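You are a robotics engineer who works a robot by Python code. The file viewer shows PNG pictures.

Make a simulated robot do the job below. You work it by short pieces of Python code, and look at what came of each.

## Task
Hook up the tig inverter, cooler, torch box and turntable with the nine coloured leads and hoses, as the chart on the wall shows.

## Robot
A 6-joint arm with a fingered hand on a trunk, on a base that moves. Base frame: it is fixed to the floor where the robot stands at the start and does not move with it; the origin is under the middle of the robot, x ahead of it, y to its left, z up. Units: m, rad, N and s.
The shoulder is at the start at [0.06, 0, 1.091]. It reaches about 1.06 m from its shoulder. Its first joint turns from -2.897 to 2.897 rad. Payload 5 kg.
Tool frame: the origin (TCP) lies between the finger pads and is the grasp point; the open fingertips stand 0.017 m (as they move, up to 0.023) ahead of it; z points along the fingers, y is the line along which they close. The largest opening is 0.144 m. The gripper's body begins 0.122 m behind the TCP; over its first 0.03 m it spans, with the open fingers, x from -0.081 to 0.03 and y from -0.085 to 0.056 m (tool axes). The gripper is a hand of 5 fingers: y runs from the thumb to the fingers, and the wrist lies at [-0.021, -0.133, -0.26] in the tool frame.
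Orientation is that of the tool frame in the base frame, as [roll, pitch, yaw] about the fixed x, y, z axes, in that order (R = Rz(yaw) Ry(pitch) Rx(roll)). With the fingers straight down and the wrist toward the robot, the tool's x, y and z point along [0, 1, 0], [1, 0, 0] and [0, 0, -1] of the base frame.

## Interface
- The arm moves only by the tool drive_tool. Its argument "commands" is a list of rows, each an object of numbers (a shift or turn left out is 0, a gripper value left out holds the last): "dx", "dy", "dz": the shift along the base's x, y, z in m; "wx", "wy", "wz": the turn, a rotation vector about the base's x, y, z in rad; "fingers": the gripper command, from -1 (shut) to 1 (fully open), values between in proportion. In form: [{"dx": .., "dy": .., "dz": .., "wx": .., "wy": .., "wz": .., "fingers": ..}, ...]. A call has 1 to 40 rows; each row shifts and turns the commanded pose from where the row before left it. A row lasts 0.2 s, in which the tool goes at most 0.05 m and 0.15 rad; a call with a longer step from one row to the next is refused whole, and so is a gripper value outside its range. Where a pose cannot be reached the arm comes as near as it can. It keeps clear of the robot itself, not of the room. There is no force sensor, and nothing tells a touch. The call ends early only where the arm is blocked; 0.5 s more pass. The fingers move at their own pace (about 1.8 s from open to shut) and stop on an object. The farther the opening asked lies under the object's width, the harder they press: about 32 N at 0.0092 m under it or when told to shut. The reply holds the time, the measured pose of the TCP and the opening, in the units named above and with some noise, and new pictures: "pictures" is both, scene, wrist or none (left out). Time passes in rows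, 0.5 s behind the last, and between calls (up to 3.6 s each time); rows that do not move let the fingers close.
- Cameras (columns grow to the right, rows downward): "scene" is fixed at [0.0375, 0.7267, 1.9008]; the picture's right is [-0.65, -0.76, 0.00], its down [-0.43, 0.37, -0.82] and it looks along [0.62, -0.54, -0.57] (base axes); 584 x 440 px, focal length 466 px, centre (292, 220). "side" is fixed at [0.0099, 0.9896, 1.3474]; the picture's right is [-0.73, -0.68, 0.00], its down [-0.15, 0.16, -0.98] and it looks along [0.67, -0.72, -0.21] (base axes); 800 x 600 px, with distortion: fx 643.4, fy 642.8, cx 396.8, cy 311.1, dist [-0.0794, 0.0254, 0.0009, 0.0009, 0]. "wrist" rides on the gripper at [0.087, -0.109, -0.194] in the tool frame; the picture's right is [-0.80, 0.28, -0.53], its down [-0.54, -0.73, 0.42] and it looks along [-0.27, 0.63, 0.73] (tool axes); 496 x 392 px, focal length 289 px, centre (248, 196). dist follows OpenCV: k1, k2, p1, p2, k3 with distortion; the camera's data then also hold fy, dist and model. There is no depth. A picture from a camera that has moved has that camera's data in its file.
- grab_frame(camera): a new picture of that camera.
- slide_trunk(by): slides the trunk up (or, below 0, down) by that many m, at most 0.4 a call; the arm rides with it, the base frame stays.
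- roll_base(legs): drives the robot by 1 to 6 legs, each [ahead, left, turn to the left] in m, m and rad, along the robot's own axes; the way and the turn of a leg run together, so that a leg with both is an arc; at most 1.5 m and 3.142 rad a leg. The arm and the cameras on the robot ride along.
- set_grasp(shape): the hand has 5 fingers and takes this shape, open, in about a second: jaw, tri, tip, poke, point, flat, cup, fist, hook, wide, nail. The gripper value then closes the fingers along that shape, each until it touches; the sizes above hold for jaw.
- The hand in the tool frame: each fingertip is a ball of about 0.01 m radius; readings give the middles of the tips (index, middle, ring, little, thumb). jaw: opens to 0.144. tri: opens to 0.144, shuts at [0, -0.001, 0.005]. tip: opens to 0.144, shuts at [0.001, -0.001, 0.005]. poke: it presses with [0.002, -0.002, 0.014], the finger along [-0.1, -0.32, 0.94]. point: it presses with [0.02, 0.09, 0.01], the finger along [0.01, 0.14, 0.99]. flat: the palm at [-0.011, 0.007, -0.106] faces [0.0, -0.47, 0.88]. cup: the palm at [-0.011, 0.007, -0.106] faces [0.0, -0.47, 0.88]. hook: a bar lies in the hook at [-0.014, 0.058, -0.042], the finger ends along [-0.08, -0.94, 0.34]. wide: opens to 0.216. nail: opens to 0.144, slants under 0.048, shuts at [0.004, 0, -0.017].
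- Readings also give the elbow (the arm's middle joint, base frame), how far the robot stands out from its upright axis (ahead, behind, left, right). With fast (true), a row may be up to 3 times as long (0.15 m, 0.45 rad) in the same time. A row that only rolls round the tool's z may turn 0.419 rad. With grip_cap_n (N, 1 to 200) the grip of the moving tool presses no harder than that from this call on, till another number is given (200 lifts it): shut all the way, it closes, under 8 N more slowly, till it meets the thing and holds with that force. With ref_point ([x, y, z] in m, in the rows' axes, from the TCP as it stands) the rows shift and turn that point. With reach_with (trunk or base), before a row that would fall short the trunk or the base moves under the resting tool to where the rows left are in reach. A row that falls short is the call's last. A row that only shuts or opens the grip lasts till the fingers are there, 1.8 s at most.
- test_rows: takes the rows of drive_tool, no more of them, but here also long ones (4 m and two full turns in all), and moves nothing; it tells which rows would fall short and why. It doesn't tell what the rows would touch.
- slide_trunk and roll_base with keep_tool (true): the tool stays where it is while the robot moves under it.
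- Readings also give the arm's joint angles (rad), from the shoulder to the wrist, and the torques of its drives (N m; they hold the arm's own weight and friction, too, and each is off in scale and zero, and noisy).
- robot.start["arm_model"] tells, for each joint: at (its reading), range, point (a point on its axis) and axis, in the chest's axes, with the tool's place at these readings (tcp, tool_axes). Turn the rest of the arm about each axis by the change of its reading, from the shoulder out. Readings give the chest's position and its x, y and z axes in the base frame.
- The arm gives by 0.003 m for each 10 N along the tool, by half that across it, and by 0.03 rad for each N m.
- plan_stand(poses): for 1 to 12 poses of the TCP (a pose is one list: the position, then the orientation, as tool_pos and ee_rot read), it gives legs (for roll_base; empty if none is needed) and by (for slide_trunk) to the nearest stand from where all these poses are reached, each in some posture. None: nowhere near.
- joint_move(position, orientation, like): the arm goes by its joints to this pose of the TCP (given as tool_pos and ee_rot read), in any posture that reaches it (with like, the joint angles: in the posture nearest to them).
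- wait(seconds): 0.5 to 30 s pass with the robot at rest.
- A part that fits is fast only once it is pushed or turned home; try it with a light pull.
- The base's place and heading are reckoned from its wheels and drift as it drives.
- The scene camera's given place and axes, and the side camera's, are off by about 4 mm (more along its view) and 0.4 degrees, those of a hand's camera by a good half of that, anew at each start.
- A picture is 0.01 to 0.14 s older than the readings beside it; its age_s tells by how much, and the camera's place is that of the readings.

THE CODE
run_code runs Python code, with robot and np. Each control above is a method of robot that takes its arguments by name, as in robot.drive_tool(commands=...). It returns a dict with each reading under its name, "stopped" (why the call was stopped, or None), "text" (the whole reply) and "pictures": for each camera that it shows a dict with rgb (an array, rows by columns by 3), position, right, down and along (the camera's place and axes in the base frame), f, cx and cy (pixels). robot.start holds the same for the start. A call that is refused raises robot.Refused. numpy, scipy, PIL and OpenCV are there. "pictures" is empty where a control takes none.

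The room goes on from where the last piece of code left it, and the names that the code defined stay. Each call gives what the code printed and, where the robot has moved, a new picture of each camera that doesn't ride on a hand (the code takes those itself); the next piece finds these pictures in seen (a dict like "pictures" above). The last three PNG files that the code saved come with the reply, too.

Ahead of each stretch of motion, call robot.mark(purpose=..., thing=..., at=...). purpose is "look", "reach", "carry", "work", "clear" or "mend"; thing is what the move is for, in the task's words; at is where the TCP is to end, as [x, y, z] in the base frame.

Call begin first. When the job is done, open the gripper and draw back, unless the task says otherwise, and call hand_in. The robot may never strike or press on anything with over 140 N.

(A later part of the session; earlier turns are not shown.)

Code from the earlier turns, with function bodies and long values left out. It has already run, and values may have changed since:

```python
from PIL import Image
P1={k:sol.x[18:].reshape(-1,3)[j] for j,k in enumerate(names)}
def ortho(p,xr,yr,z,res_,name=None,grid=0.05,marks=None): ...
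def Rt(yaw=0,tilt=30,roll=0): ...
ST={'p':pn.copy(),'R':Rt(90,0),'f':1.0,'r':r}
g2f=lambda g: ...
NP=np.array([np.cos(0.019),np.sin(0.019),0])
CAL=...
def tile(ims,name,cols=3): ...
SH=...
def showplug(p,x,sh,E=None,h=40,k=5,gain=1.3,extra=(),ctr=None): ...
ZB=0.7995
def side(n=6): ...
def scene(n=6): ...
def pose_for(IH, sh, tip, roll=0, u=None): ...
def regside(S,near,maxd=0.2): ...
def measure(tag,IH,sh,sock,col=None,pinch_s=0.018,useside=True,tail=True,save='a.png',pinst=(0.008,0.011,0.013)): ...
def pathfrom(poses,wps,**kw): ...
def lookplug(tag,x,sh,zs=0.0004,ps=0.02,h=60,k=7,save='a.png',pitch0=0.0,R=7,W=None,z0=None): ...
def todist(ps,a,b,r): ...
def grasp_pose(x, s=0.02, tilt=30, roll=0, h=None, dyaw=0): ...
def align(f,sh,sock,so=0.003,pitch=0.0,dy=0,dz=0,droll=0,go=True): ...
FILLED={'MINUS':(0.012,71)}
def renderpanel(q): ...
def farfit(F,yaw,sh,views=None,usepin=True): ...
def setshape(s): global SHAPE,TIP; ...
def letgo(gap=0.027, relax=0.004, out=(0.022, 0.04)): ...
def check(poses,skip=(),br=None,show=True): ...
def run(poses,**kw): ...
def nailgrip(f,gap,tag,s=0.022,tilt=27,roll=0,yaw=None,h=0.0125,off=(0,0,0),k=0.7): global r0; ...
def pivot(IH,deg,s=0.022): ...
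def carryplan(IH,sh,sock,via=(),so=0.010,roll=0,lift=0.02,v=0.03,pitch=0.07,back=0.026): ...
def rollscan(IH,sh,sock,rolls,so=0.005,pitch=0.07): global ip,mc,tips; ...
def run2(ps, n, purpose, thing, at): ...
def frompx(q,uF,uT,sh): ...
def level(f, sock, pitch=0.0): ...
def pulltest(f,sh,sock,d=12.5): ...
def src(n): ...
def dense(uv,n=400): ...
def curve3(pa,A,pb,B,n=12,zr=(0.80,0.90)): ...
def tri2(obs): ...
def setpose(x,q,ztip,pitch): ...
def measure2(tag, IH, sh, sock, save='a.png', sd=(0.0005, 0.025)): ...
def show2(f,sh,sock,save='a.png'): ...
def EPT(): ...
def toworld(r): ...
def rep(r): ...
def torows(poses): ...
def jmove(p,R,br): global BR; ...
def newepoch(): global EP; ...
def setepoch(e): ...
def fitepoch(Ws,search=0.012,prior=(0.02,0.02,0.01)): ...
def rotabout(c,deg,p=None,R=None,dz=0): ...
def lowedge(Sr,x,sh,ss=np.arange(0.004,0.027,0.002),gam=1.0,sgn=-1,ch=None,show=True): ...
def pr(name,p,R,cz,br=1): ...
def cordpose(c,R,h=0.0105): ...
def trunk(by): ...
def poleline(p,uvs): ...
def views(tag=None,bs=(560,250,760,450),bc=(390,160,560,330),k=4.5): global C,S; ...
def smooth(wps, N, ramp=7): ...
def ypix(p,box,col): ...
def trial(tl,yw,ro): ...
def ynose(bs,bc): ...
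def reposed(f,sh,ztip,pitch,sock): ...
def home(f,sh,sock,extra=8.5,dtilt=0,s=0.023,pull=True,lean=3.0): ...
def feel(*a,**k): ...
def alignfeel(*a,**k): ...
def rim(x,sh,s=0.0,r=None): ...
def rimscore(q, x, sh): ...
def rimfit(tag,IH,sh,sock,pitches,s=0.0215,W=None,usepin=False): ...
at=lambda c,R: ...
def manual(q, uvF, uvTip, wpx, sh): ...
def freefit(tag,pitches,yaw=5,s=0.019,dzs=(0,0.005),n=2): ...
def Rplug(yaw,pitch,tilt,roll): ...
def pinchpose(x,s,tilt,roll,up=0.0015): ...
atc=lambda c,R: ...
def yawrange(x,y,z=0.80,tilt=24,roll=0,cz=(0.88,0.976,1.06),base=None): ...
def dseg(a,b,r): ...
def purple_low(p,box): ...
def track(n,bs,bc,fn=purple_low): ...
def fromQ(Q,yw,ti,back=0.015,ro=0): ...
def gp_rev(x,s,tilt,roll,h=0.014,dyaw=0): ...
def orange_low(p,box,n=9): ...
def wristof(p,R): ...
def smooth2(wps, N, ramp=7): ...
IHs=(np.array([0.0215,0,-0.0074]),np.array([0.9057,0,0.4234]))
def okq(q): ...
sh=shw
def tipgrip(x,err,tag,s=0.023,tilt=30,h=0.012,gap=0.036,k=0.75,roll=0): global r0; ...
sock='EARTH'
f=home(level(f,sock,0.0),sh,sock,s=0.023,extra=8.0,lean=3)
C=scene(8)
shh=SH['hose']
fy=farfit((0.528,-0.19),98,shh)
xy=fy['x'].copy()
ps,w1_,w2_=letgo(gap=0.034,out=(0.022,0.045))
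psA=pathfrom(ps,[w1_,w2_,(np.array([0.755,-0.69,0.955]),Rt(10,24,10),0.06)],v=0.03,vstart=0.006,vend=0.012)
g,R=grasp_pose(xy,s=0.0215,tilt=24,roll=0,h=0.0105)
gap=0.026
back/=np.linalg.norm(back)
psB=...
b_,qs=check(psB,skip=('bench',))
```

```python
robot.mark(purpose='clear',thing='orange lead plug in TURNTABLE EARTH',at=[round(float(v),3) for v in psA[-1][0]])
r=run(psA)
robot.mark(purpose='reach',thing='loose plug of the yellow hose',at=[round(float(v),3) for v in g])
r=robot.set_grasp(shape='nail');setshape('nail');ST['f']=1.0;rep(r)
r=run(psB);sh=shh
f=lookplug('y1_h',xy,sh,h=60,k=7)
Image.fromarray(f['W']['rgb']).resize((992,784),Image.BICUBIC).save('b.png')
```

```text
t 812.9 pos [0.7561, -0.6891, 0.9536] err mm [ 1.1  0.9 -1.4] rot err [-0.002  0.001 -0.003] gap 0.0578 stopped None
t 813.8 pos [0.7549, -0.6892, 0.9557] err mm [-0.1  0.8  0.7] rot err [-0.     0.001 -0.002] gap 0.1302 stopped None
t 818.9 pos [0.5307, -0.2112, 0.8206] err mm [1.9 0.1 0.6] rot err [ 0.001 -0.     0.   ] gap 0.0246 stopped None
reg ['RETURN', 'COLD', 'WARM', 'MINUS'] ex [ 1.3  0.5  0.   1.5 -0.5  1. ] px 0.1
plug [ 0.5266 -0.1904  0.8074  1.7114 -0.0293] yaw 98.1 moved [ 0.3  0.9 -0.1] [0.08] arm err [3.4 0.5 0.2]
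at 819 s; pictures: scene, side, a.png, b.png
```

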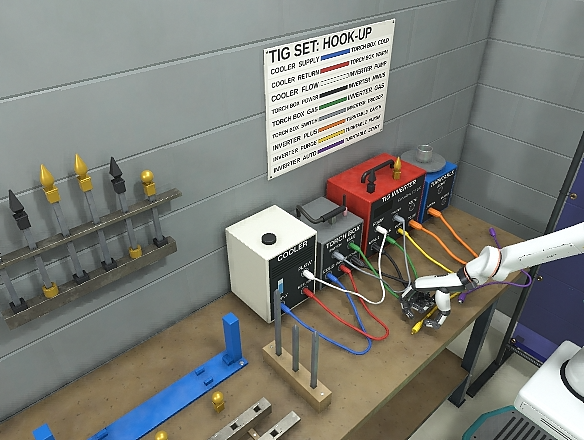

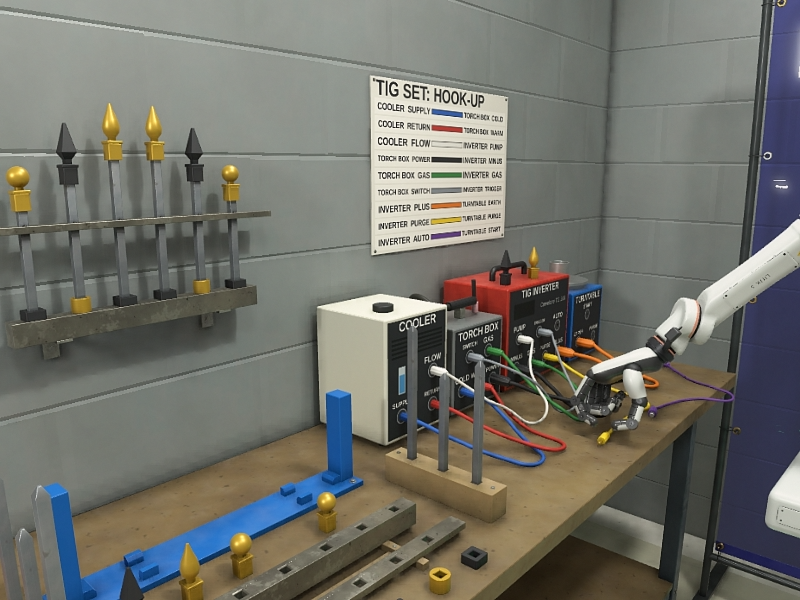

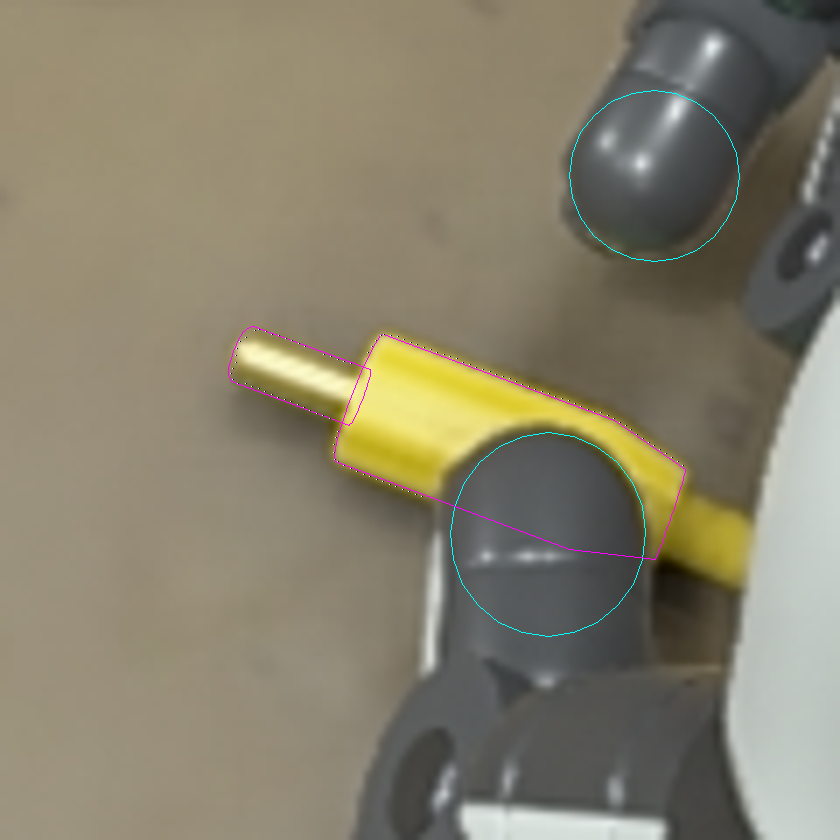

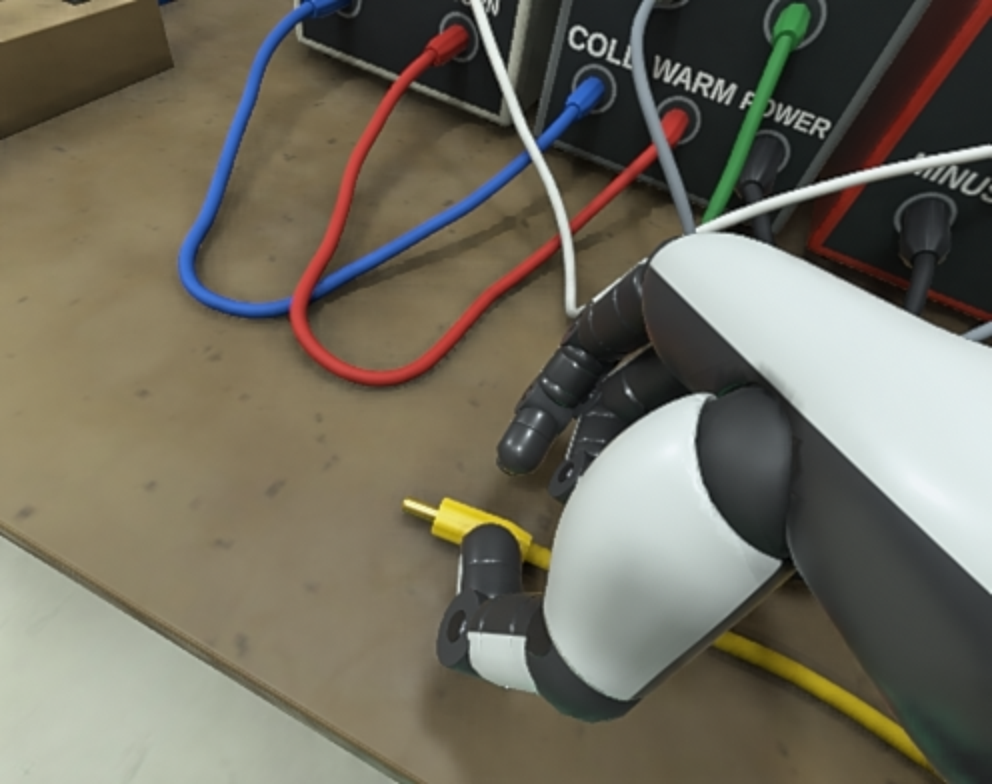

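```python
fg=nailgrip(f,gap,'y1_g',s=0.0215,tilt=24,roll=0,yaw=98.3,h=0.0105)
```

```text
rows 4 clear (0.2399, 'tbox', 35, 0) J4 1.25..1.47 J5 0.27..0.30 J6 -1.22..-1.03 elbow 2.42..2.44 maxstep 0.10
t 820.8 pos [0.5267, -0.2093, 0.7959] err mm [ 0.9 -0.4  2.5] rot err [-0.001  0.003  0.004] gap 0.0152 stopped None
tips [[0.0041, 0.0168, -0.0163], [0.003, -0.0174, -0.018]] force [ 4.6  1.7 -3.5]
reg ['COLD', 'MINUS'] ex [ 0.   0.3 -0.7  0.7  0.9  0.3] px 0.01
plug [ 0.5259 -0.1903  0.807   1.7149 -0.0183] yaw 98.3 moved [-0.8  0.1 -0.4] [0.12] arm err [2.2 0.1 0.9]
tips over bench mm [11.3 12.5]
IH [22.2  0.7 -4. ] [0.9058 0.0061 0.4238]
at 821 s; pictures: scene, side, a.png
```

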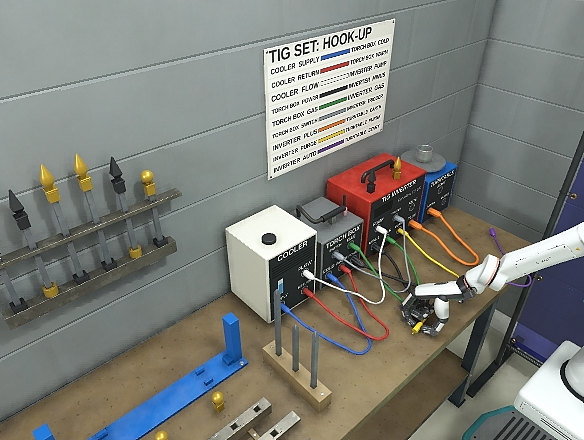

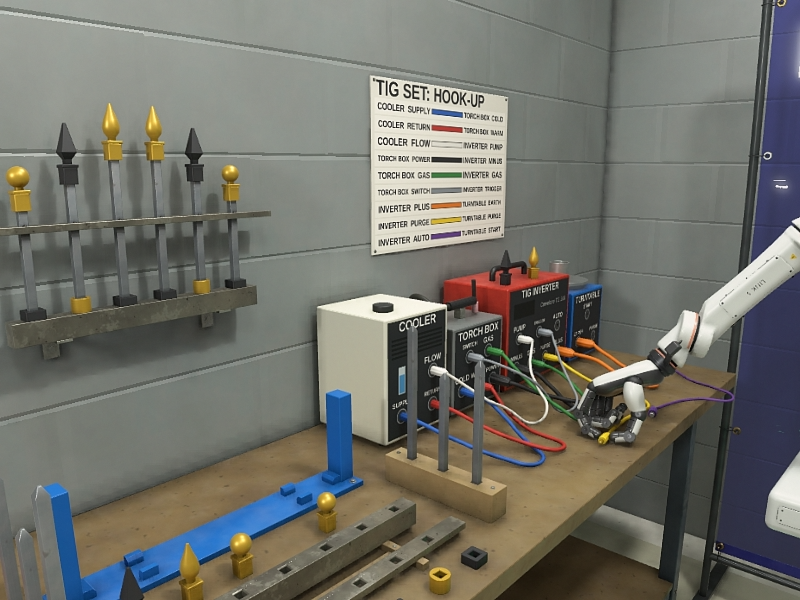

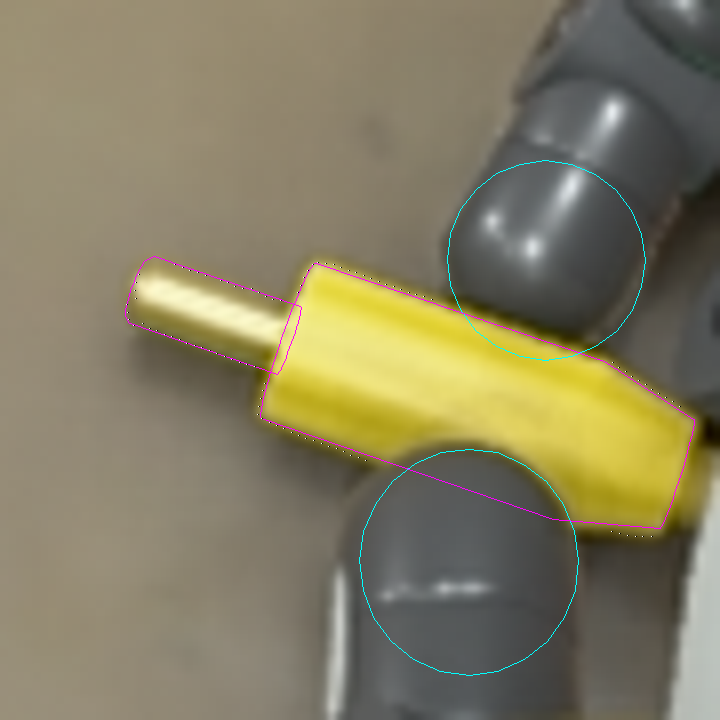

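```python
sock='TPURGE';IH=pivot(fg['IH'],3,0.0215)
rollscan(IH,sh,sock,(0,20,26,30,34),so=0.010,pitch=0.02)
via=[((0.535,-0.225,0.92),Rt(94,22,10)),((0.54,-0.30,1.08),Rt(72,22,14)),((0.55,-0.51,1.17),Rt(35,24,14)),((0.58,-0.72,1.09),Rt(5,24,18)),((0.65,-0.79,0.95),Rt(-4,24,24))]
ps=carryplan(IH,sh,sock,via=via,so=0.010,roll=29,pitch=0.04,v=0.04,back=0.045)
b_,qs=check(ps[2:]);print(qs[:,[1,3,4,5,6]].round(2)[::3])
ty=P1['IPURGE']-NP*0.04;print([round(float(np.linalg.norm(p+R_@(IH[0]-IH[1]*0.04)-ty)),2) for p,R_,_ in ps[::2]])
print(todist([(p,R_,g2f(0.012)) for p,R_,_ in ps],P1['EARTH'],P1['EARTH']-NP*0.06,0.012))
```

```text
0 [ 1.2 23.2  0. ] side [  5.7   0.9  -5.9 -12.2   9.6  14.3] scene [ 2.7 -2.1]
rows 1 clear (0.0092, 'turn', 0, 0) J4 -0.95..-0.95 J5 0.85..0.85 J6 1.55..1.55 elbow 1.23..1.23 maxstep 0.00
20 [ 1.6 23.4 20. ] side [ 8.6  4.6 -0.1 -2.4 10.1 14.3] scene [6.7 1.8]
rows 1 clear (0.009, 'turn', 0, 0) J4 -0.45..-0.45 J5 1.05..1.05 J6 1.07..1.07 elbow 1.00..1.00 maxstep 0.00
26 [ 1.8 23.5 26. ] side [11.8  8.3  4.4  1.1 10.4 14.3] scene [6.2 1.3]
rows 1 clear (0.009, 'turn', 0, 0) J4 -0.35..-0.35 J5 1.16..1.16 J6 0.95..0.95 elbow 0.90..0.90 maxstep 0.00
30 [ 1.9 23.6 30. ] side [14.2 11.   6.7  2.7 10.7 14.3] scene [6.5 1.8]
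rows 1 clear (0.009, 'turn', 0, 0) J4 -0.30..-0.30 J5 1.24..1.24 J6 0.89..0.89 elbow 0.83..0.83 maxstep 0.00
34 [ 2.  23.7 34. ] side [16.8 13.3  8.4  3.8 10.9 14.3] scene [7.5 3. ]
rows 1 clear (0.009, 'turn', 0, 0) J4 -0.26..-0.26 J5 1.33..1.33 J6 0.83..0.83 elbow 0.75..0.75 maxstep 0.00
end [ 0.8059 -0.8006  0.8462] [ 2.5 24.9 28.9]
rows 35 clear (0.0088, 'turn', 0, 34) J4 -0.45..0.96 J5 0.31..1.46 J6 -0.72..0.99 elbow 0.89..2.40 maxstep 0.32
rows 34 clear (0.0317, 'bench', 8, 0) J4 -0.45..0.96 J5 0.31..1.46 J6 -0.72..0.99 elbow 1.06..2.40 maxstep 0.32
[[-0.1   2.4   0.96  0.31 -0.72]
 [-0.16  2.17  0.18  0.71 -0.07]
 [-0.28  1.99 -0.13  1.05  0.21]
 [-0.33  1.84 -0.31  1.3   0.35]
 [-0.34  1.73 -0.41  1.43  0.45]
 [-0.27  1.68 -0.44  1.41  0.56]
 [-0.13  1.65 -0.44  1.32  0.71]
 [ 0.06  1.63 -0.39  1.16  0.89]
 [ 0.32  1.54 -0.31  1.02  0.98]
 [ 0.58  1.32 -0.21  0.99  0.91]
 [ 0.7   1.17 -0.22  1.04  0.9 ]
 [ 0.77  1.06 -0.25  1.09  0.91]]
[0.4, 0.39, 0.38, 0.38, 0.39, 0.4, 0.4, 0.41, 0.41, 0.4, 0.4, 0.39, 0.36, 0.34, 0.31, 0.31, 0.3, 0.3]
0.0433
at 821 s; pictures: none, as the robot has not moved
```

```python
via=[((0.53,-0.22,0.92),Rt(94,22,11)),((0.53,-0.29,1.10),Rt(72,22,14)),((0.535,-0.51,1.20),Rt(35,24,14)),((0.565,-0.73,1.10),Rt(5,24,18)),((0.645,-0.785,0.95),Rt(-4,24,22))]
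ps=carryplan(IH,sh,sock,via=via,so=0.010,roll=25,pitch=0.04,v=0.04,back=0.045)
robot.mark(purpose='carry',thing='yellow hose plug to TURNTABLE PURGE',at=[round(float(v),3) for v in ps[-1][0]])
r=run(ps,grip_cap_n=200)
f=measure('y1_m1',IH,sh,sock,col='yellow',pinch_s=0.0215,tail=False)
```

```text
end [ 0.8059 -0.8014  0.8457] [ 2.3 24.8 24.9]
rows 37 clear (0.0089, 'turn', 0, 36) J4 -0.48..0.97 J5 0.31..1.55 J6 -0.73..1.04 elbow 0.96..2.40 maxstep 0.32
t 829.7 pos [0.8062, -0.802, 0.8458] err mm [ 0.3 -0.6  0.1] rot err [-0.002 -0.002  0.001] gap 0.0089 stopped None
reg ['START'] ex [ 0.8 -0.3  0.1 -0.2 -0.3 -0.1] px 0.0
photo reg n 7519 ex [ 0.7 -0.3 -0.8  1.6 -1.9  0.1] corr 0.981
wrist only [-8.  -1.3  0.2] [-3.6  2.8] [0.1] 63.8
with side  [-7.9 -0.6  2.7] [-1.9  5.5] [0.14] 70.4 [0.15, 0.46, -0.46]
tool tilt 22.3 fingers [[0.0044, 0.013, -0.0168], [0.0042, -0.0166, -0.0183]] arm err [ 1.4 -0.6 -0.1]
at 830 s; pictures: scene, side, a.png
```

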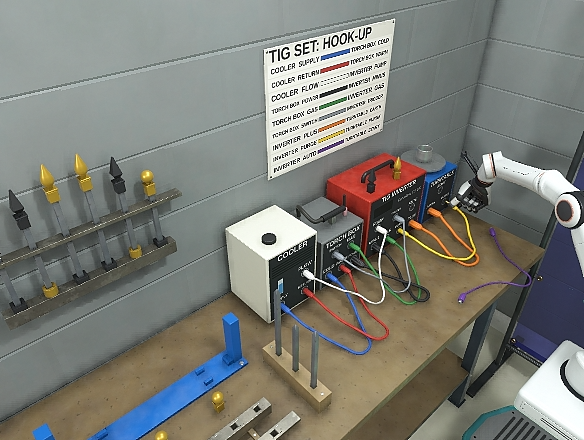

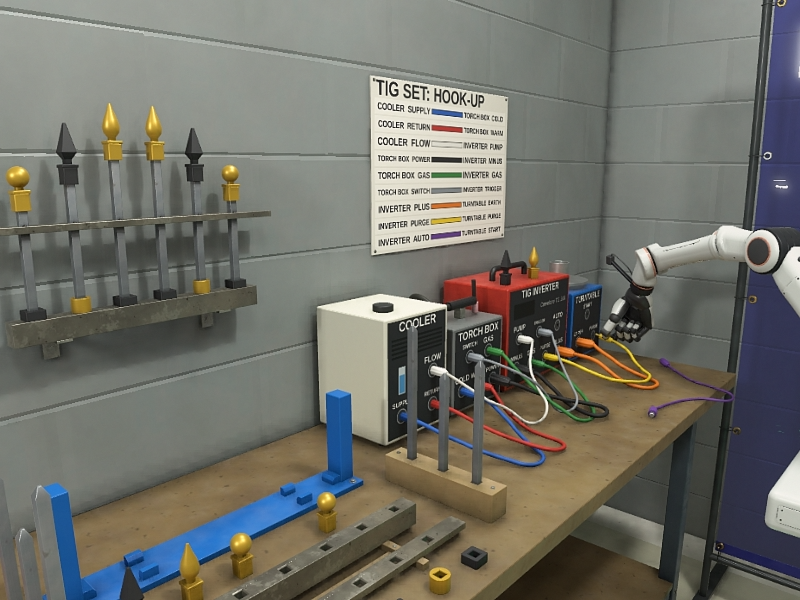

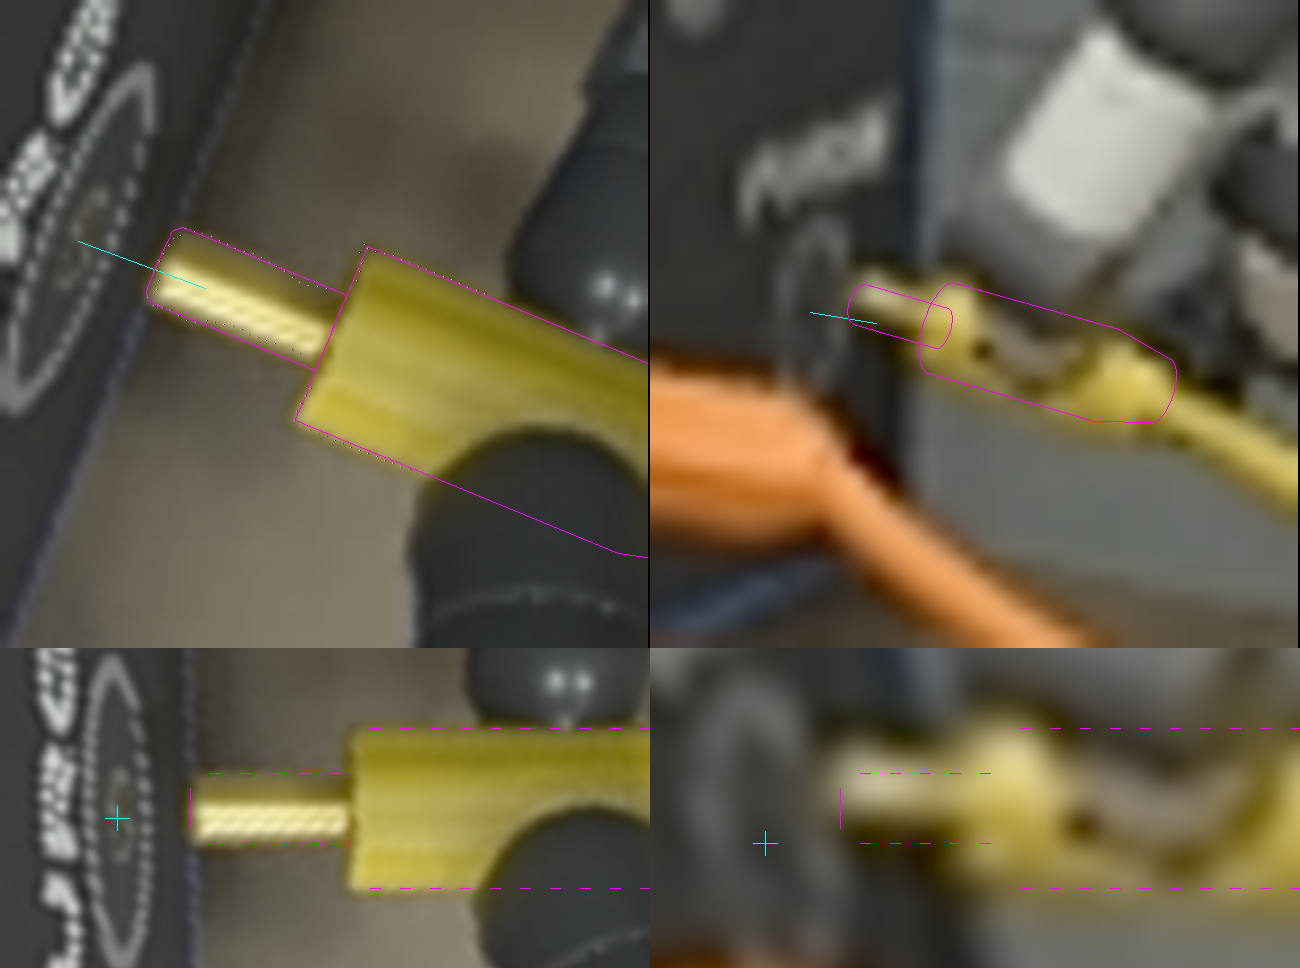

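```python
r=align(f,sh,sock,so=0.0035,pitch=0.01)
f=measure('y1_m2',f['IH'],sh,sock,col='yellow',pinch_s=0.0215,tail=False)
```

```text
rows 6 clear (0.0101, 'turn', 0, 5) J4 -0.43..-0.33 J5 1.06..1.28 J6 0.89..0.96 elbow 0.80..1.08 maxstep 0.16
t 831.0 pos [0.8096, -0.8026, 0.8454] err mm [ 0.7 -0.6 -0.8] rot err [-0.002 -0.003 -0.   ] gap 0.0089 stopped None
photo reg n 3470 ex [ 1.3  0.1 -0.2  1.9 -0.9 -1.3] corr 0.962
wrist only [-3.7 -0.3 -3.5] [-0.9 -3.3] [0.18] 70.5
with side  [-3.7 -0.1  1.7] [-1.1  3.7] [0.09] 63.5 [0.14, -0.02, -0.05]
tool tilt 17.5 fingers [[0.0044, 0.013, -0.0168], [0.0042, -0.0166, -0.0183]] arm err [ 1.8 -0.3 -1. ]
at 831 s; pictures: scene, side, a.png
```

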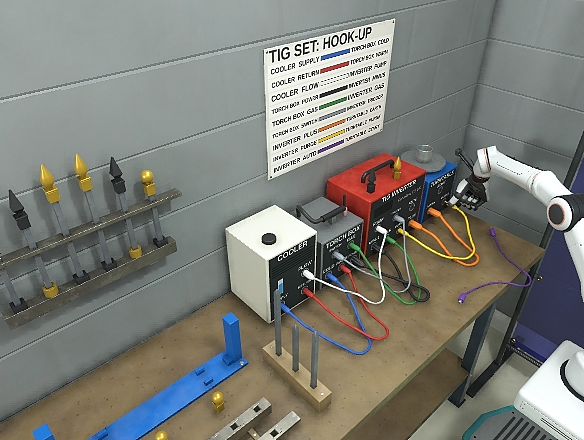

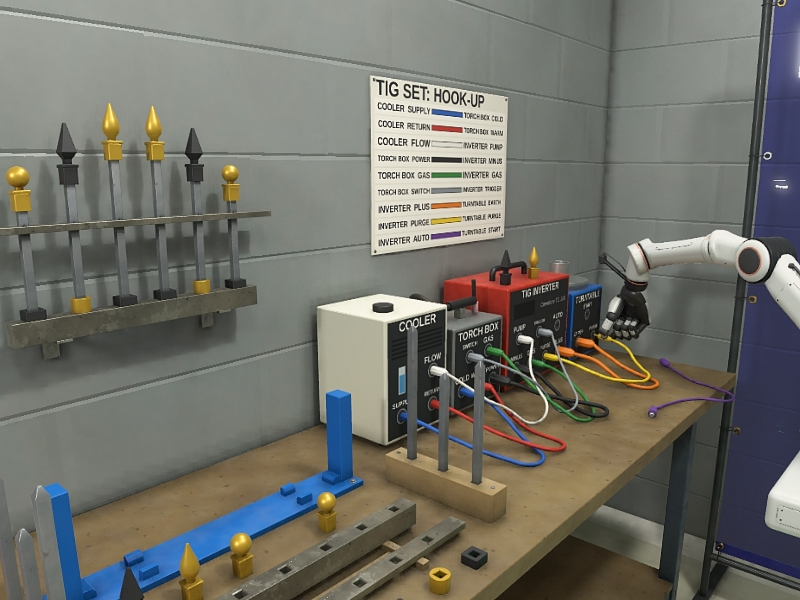

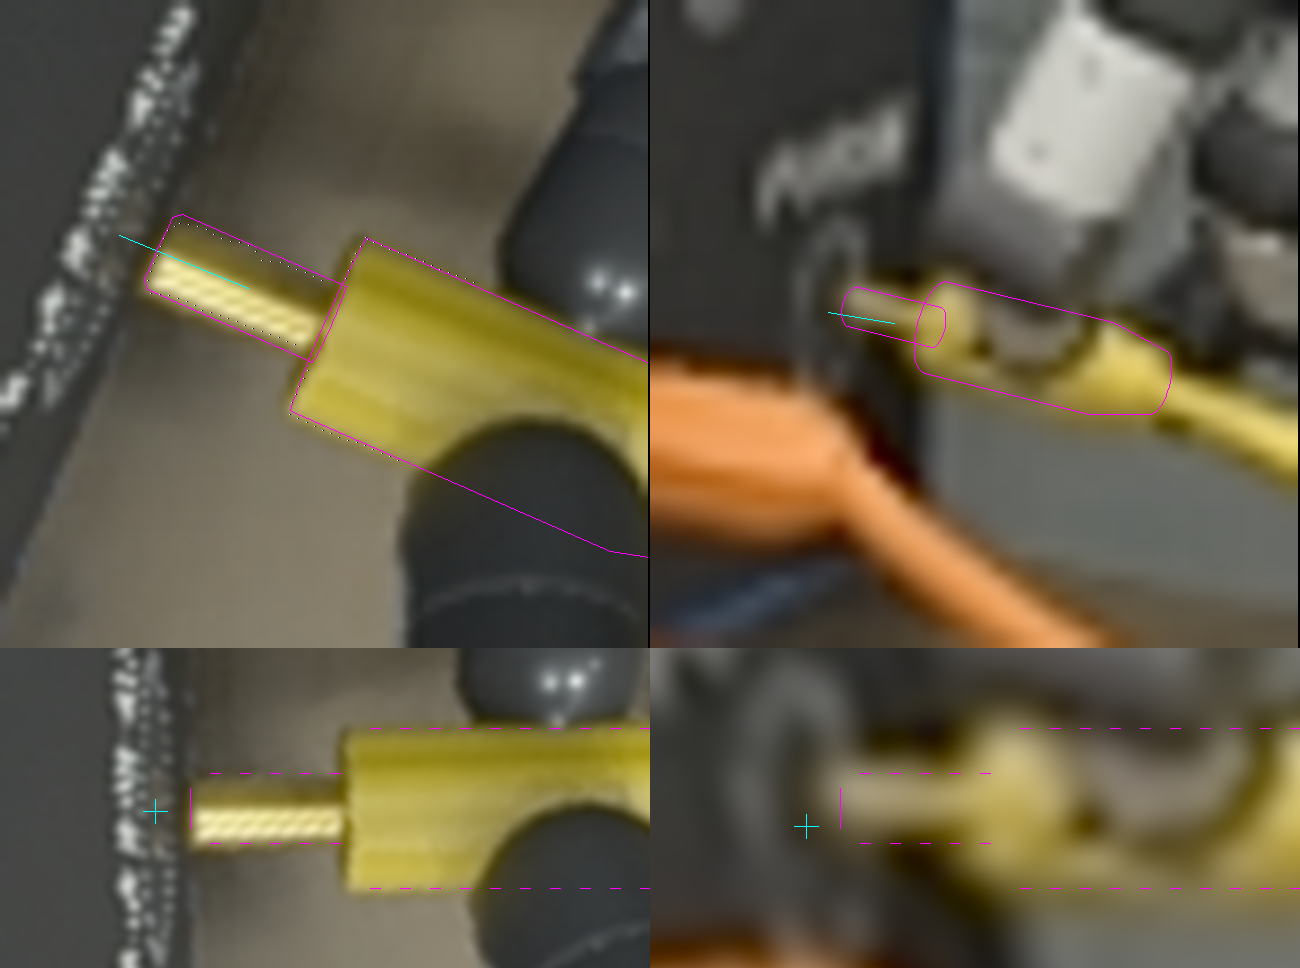

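```python
robot.mark(purpose='work',thing='push yellow hose plug into TURNTABLE PURGE',at=[round(float(v),3) for v in ST['p']+NP*0.02])
f=feel(f,sh,sock,dy=-0.2,dz=-1.4,depth=3.6)
```

```text
t 832.3 pos [0.8168, -0.8029, 0.8437] err mm [ 0.6 -0.8 -1.1] rot err [ 0.    -0.002 -0.001] gap 0.0088 stopped None
photo reg n 1841 ex [ 0.7 -0.4  0.5  0.7  0.4  0.6] corr 0.944
face-socket [-12.1  -0.5  -0.7] tip [ 3.9 -0.4  0. ] face if no slip [-12.   -0.9  -0.6] [0.5 2.4] [0.17]
fingers [[0.0044, 0.013, -0.0168], [0.0027, -0.0158, -0.0188]] arm err [ 2.2 -1.2 -0.7] force [-3.8  0.2 -0.6]
at 832 s; pictures: scene, side, a.png
```

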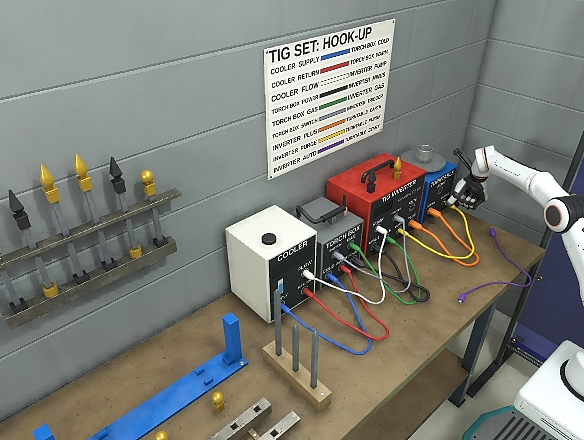

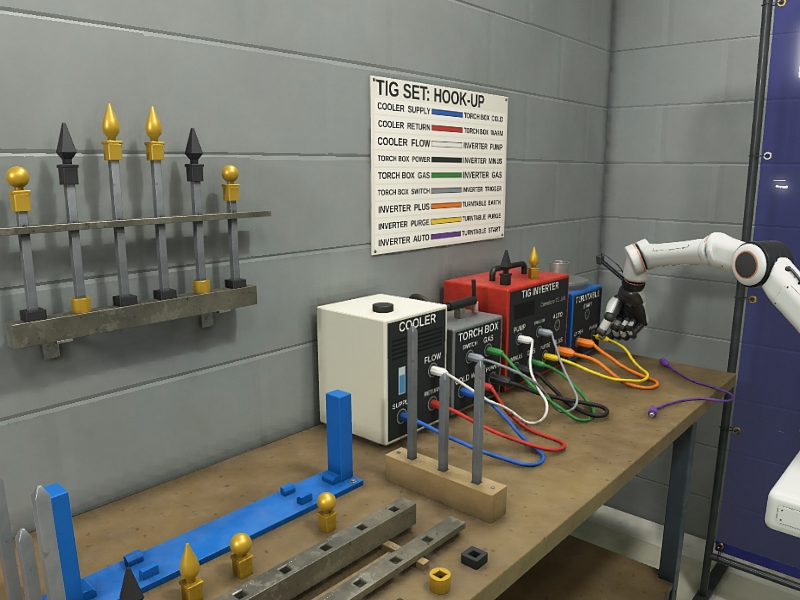

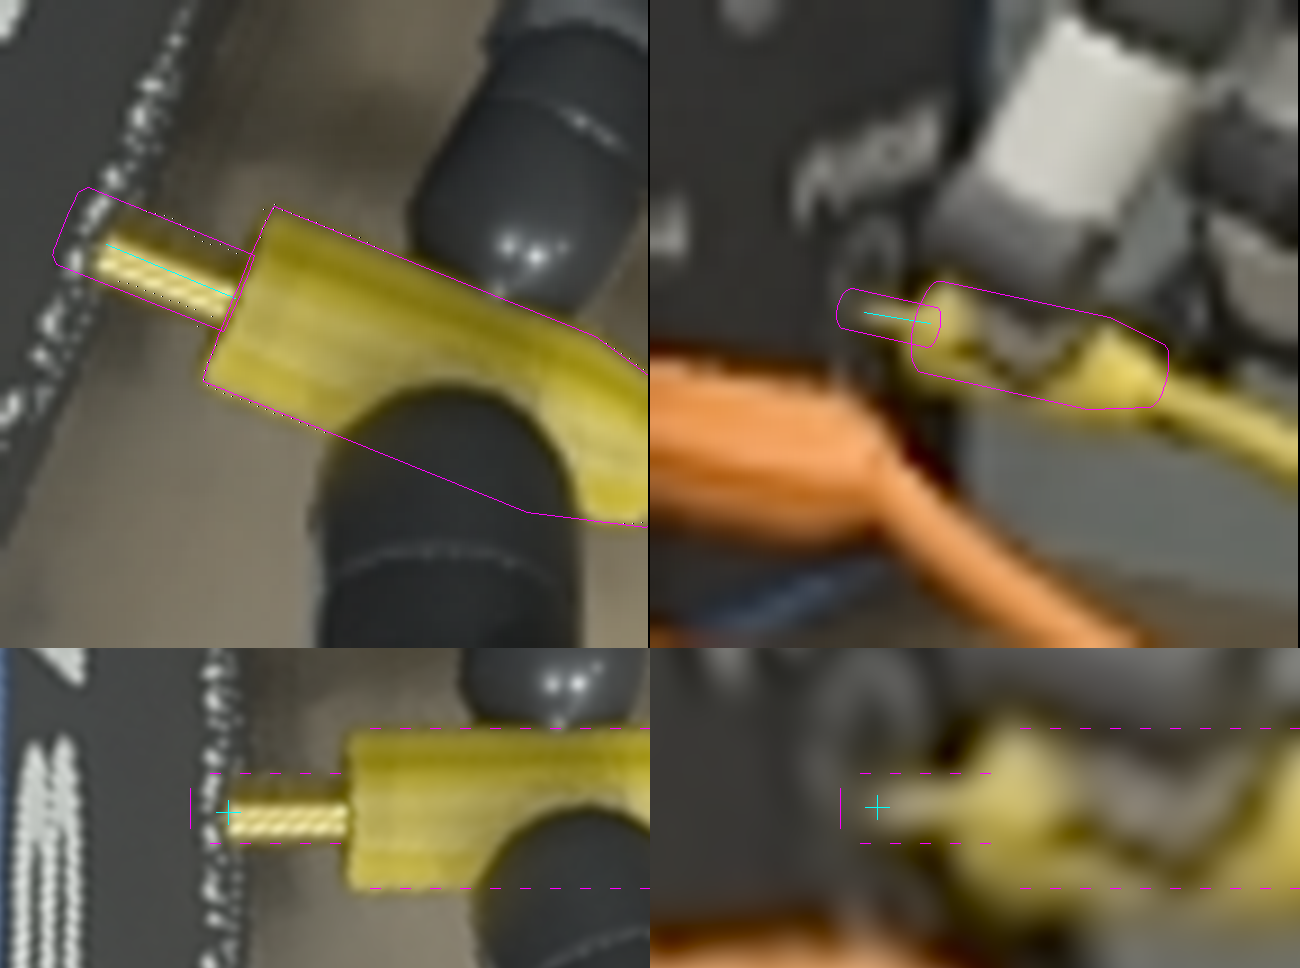

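```python
f=home(level(f,sock,0.055),sh,sock,s=0.0215,extra=8.0,lean=2.5)
```

```text
push [20.1  2.9  2.9] standing lag 0.0
t 834.7 pos [0.8309, -0.8038, 0.8479] err mm [-5.3 -4.8  0.2] rot err [ 0.002 -0.006 -0.01 ] gap 0.0095 stopped None
face-socket [-1.2 -0.3  3.7] tip [14.8 -0.2  4.2] face if no slip [-0.3 -0.5  3.3] [0.1 1.7] [0.09]
fingers [[0.0047, 0.0142, -0.0172], [0.0032, -0.0161, -0.0195]] arm err [-6.  -3.9  0.3] force [-19.3   0.7  -0.2]
at 835 s; pictures: scene, side, b.png
```

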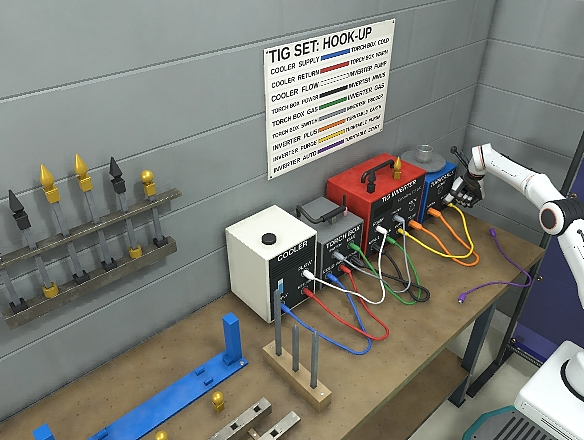

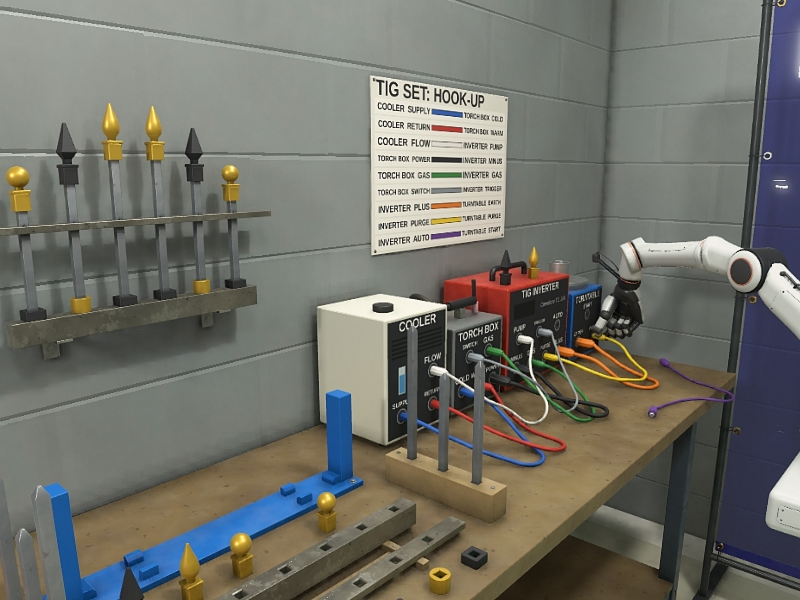

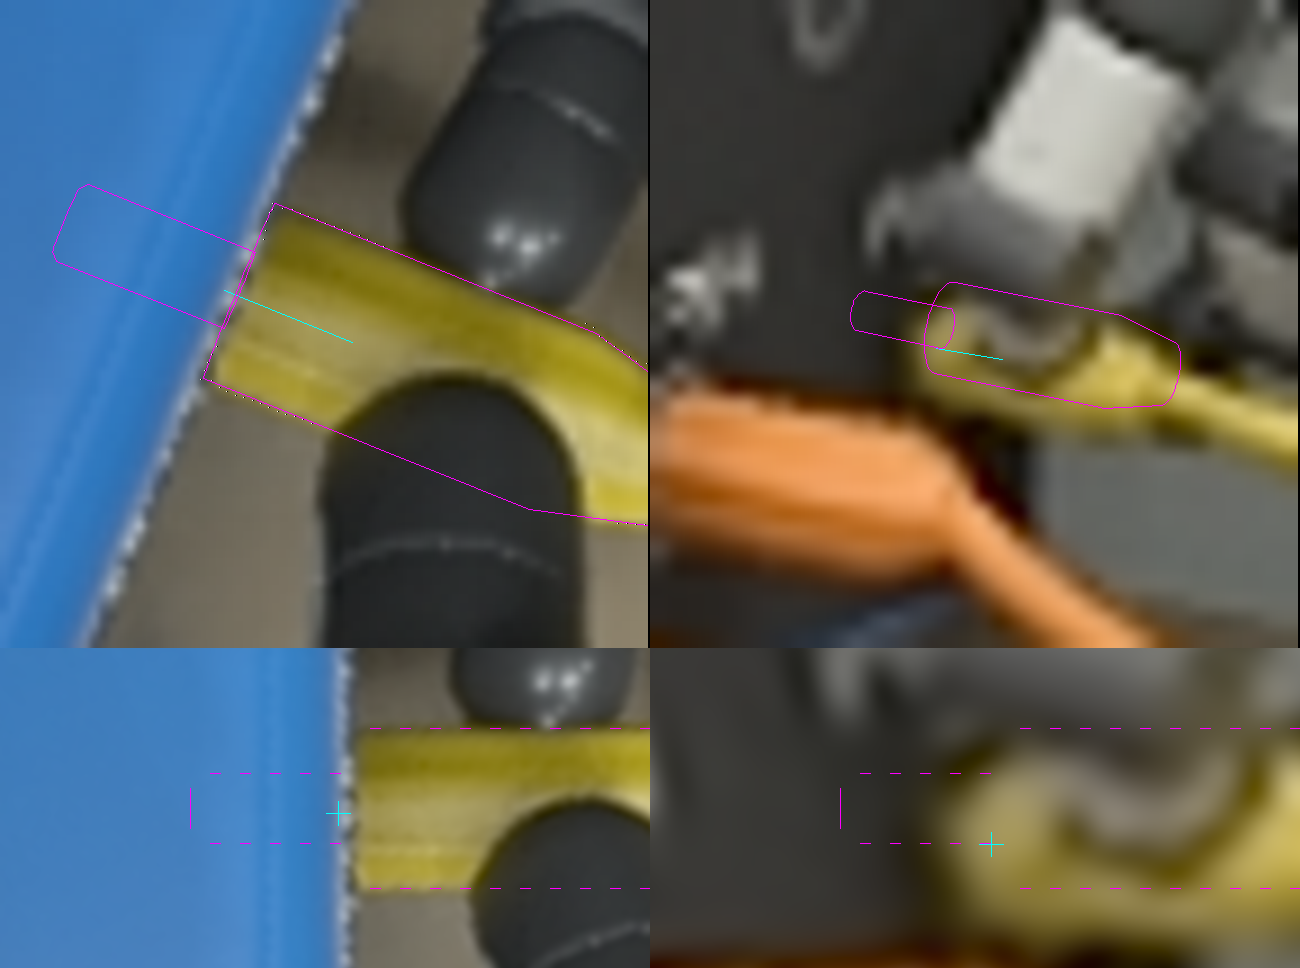

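```python
xs=np.r_[P1[sock],CAL['ang'],0];Sa,_=regside(side(6),P1[sock])
f['IH']=level(f,sock,0.0)['IH']
f=pulltest(f,sh,sock,9.5)
Sb,_=regside(side(6),P1[sock]);Si,_=regside(Sb,P1['IPURGE'])
tile([showplug(Sa,xs,sh,None,h=14,k=17),showplug(Sb,xs,sh,None,h=14,k=17),showplug(Sb,np.r_[P1['IPURGE'],CAL['ang'],0],sh,None,h=14,k=17)],'b.png',3)
```

```text
t 835.6 pos [0.828, -0.8024, 0.8478] err mm [ 1.2 -1.   1.5] rot err [ 0.001 -0.005 -0.004] gap 0.0093 stopped None
face-socket [-0.9 -0.8 -0.2] tip [15.1 -0.8 -0.3] face if no slip [-2.  -0.7 -0.5] [ 0.1 -0.2] [0.14]
fingers [[0.0068, 0.0141, -0.0161], [0.0045, -0.016, -0.0195]] arm err [ 2.7 -1.9  1.3] force [ 7.7 -3.8  0.5]
at 836 s; pictures: scene, side, a.png, b.png
```

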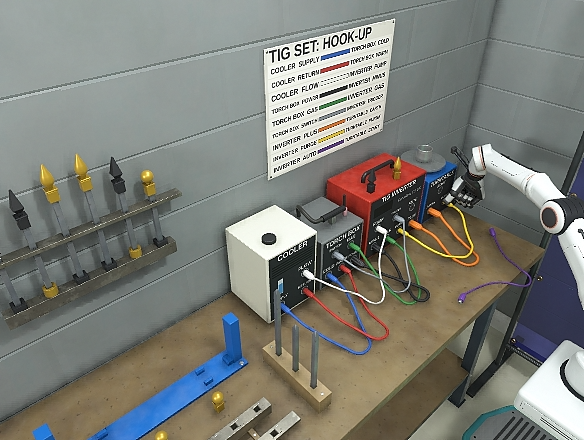

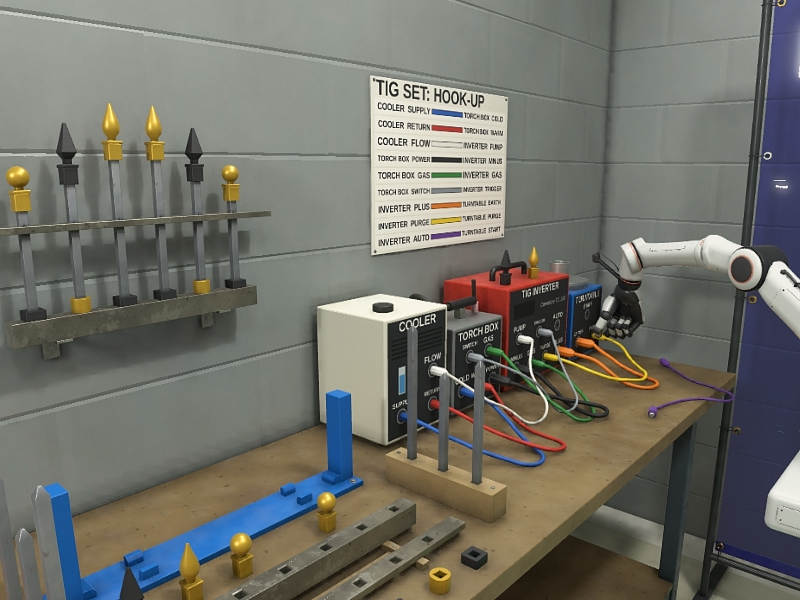

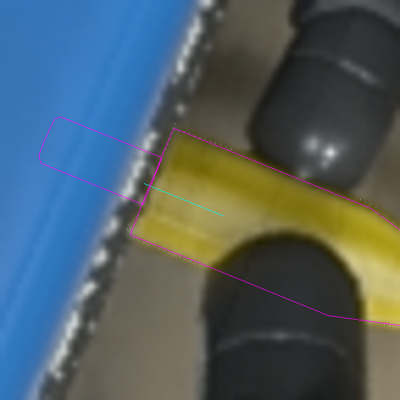

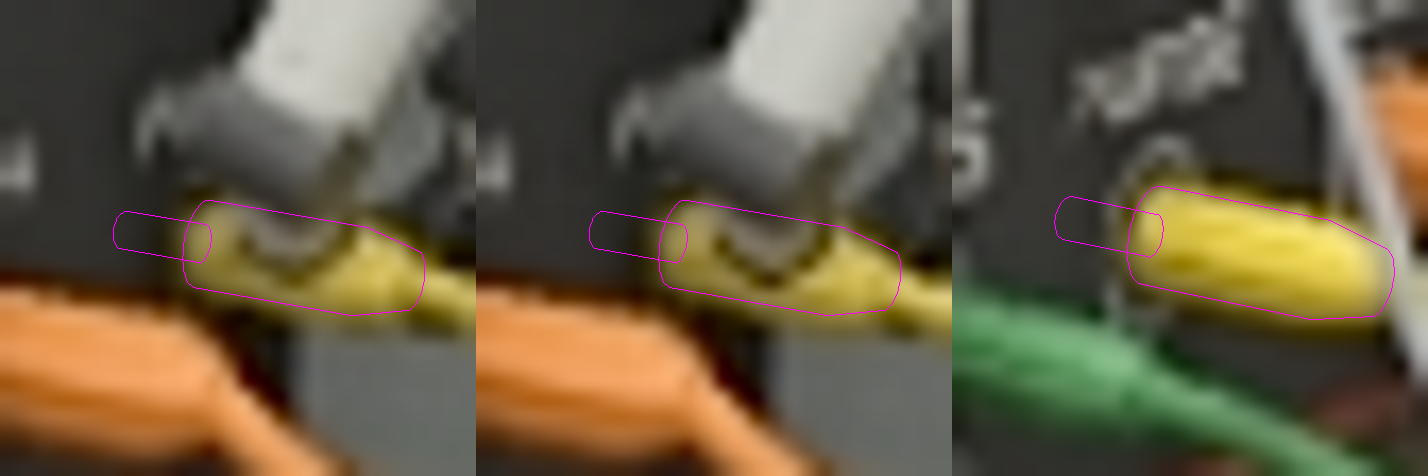

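```python
FILLED['TPURGE']=(0.008,833)
S=side(8);C=scene(8);shs=SH['sig']
fp2=farfit((0.507,-0.412),107,shs);fp1=farfit((0.645,-0.848),-52,shs);tile(fp2['ims']+fp1['ims'],'b.png',4)
ortho(C,(0.38,0.87),(-0.92,-0.3),ZB+0.006,0.0007,'a.png')
x2=fp2['x'].copy();g,R=grasp_pose(x2,s=0.0205,tilt=24,roll=0,h=0.0105);gap=0.0295
back=-R[:,0]*[1,1,0];back/=np.linalg.norm(back)
ps,w1_,w2_=letgo(gap=0.025)
ps=pathfrom(ps,[w1_,w2_,(np.array([0.70,-0.70,0.96]),Rt(30,20,18),gap),(np.array([0.585,-0.53,0.95]),Rt(85,20,12),gap),(g+back*0.008+[0,0,0.06],R,gap),(g+back*0.002+[0,0,0.024],R,gap,0.012)],v=0.04,vstart=0.006,vend=0.005,w=0.14)
b_,qs=check(ps[2:],skip=('bench',));print(len(ps));print(qs[:,[1,3,4,5,6]].round(2)[::2])
```

```text
[ 0.5063 -0.4117  0.8091  1.8673  0.0006] yaw 107.0 [0.3, 0.24]
[ 0.6457 -0.8473  0.8091 -0.9067  0.0003] yaw -51.9 [0.2, 0.25]
rows 23 clear (0.0171, 'turn', 0, 0) J4 -0.42..0.80 J5 0.96..1.28 J6 -1.58..0.88 elbow 0.83..2.36 maxstep 0.19
25
[[ 0.88  0.83 -0.42  1.27  0.88]
 [ 0.81  0.9  -0.41  1.28  0.85]
 [ 0.59  1.18 -0.34  1.15  0.71]
 [ 0.38  1.41 -0.25  1.08  0.51]
 [ 0.23  1.58 -0.13  1.03  0.23]
 [ 0.13  1.72  0.03  1.02 -0.11]
 [ 0.06  1.82  0.14  1.06 -0.44]
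 [-0.01  1.91  0.21  1.11 -0.74]
 [-0.08  2.13  0.47  1.05 -1.1 ]
 [-0.09  2.29  0.67  1.03 -1.43]
 [-0.07  2.34  0.74  1.   -1.52]
 [-0.03  2.36  0.8   0.96 -1.58]]
at 836 s; pictures: b.png, a.png
```

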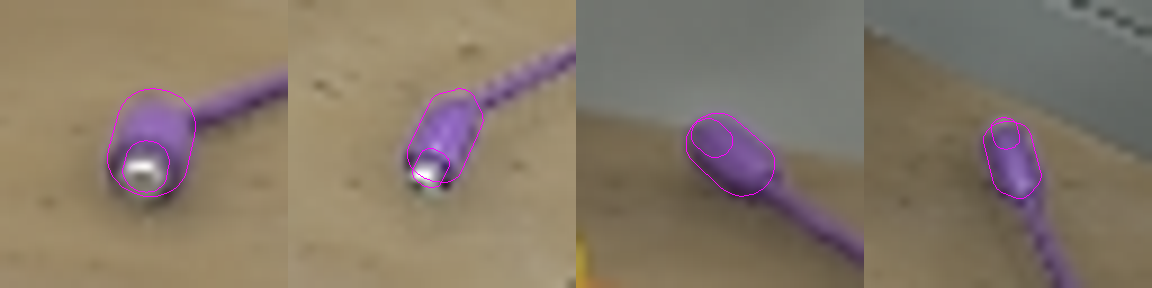

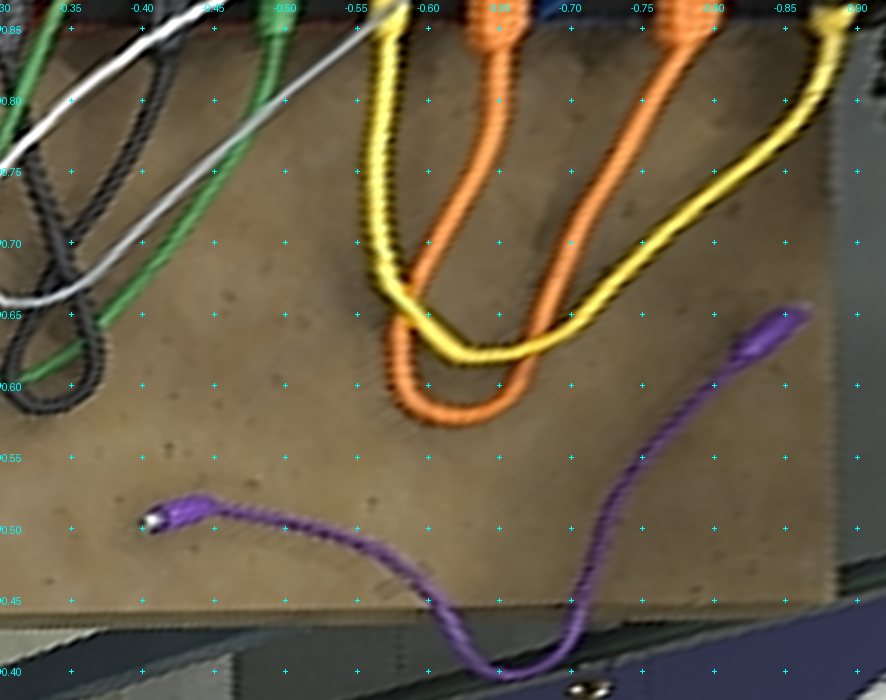

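```python
robot.mark(purpose='clear',thing='yellow hose plug in TURNTABLE PURGE',at=[round(float(v),3) for v in ps[4][0]])
r=run2(ps,5,'reach','left plug of the purple lead',g);sh=shs
f=lookplug('p2_h',x2,sh,h=60,k=7)
Image.fromarray(f['W']['rgb']).resize((992,784),Image.BICUBIC).save('b.png')
```

```text
t 837.8 pos [0.8038, -0.8146, 0.8732] err mm [-0.1 -0.1 -1. ] rot err [-0.    -0.005 -0.004] gap 0.0264 stopped None
t 842.7 pos [0.5118, -0.4302, 0.8207] err mm [0.8 0.1 0.7] rot err [ 0.002  0.    -0.003] gap 0.029 stopped None
reg ['MINUS', 'IGAS', 'IPURGE', 'TRIGGER'] ex [ 0.4  0.3  0.4  0.4 -0.9 -0. ] px 0.05
plug [ 0.5049 -0.4086  0.8091  1.846  -0.0023] yaw 105.8 moved [-1.4  3.1  0. ] [0.05] arm err [ 1.6 -1.  -0.2]
at 843 s; pictures: scene, side, a.png, b.png
```

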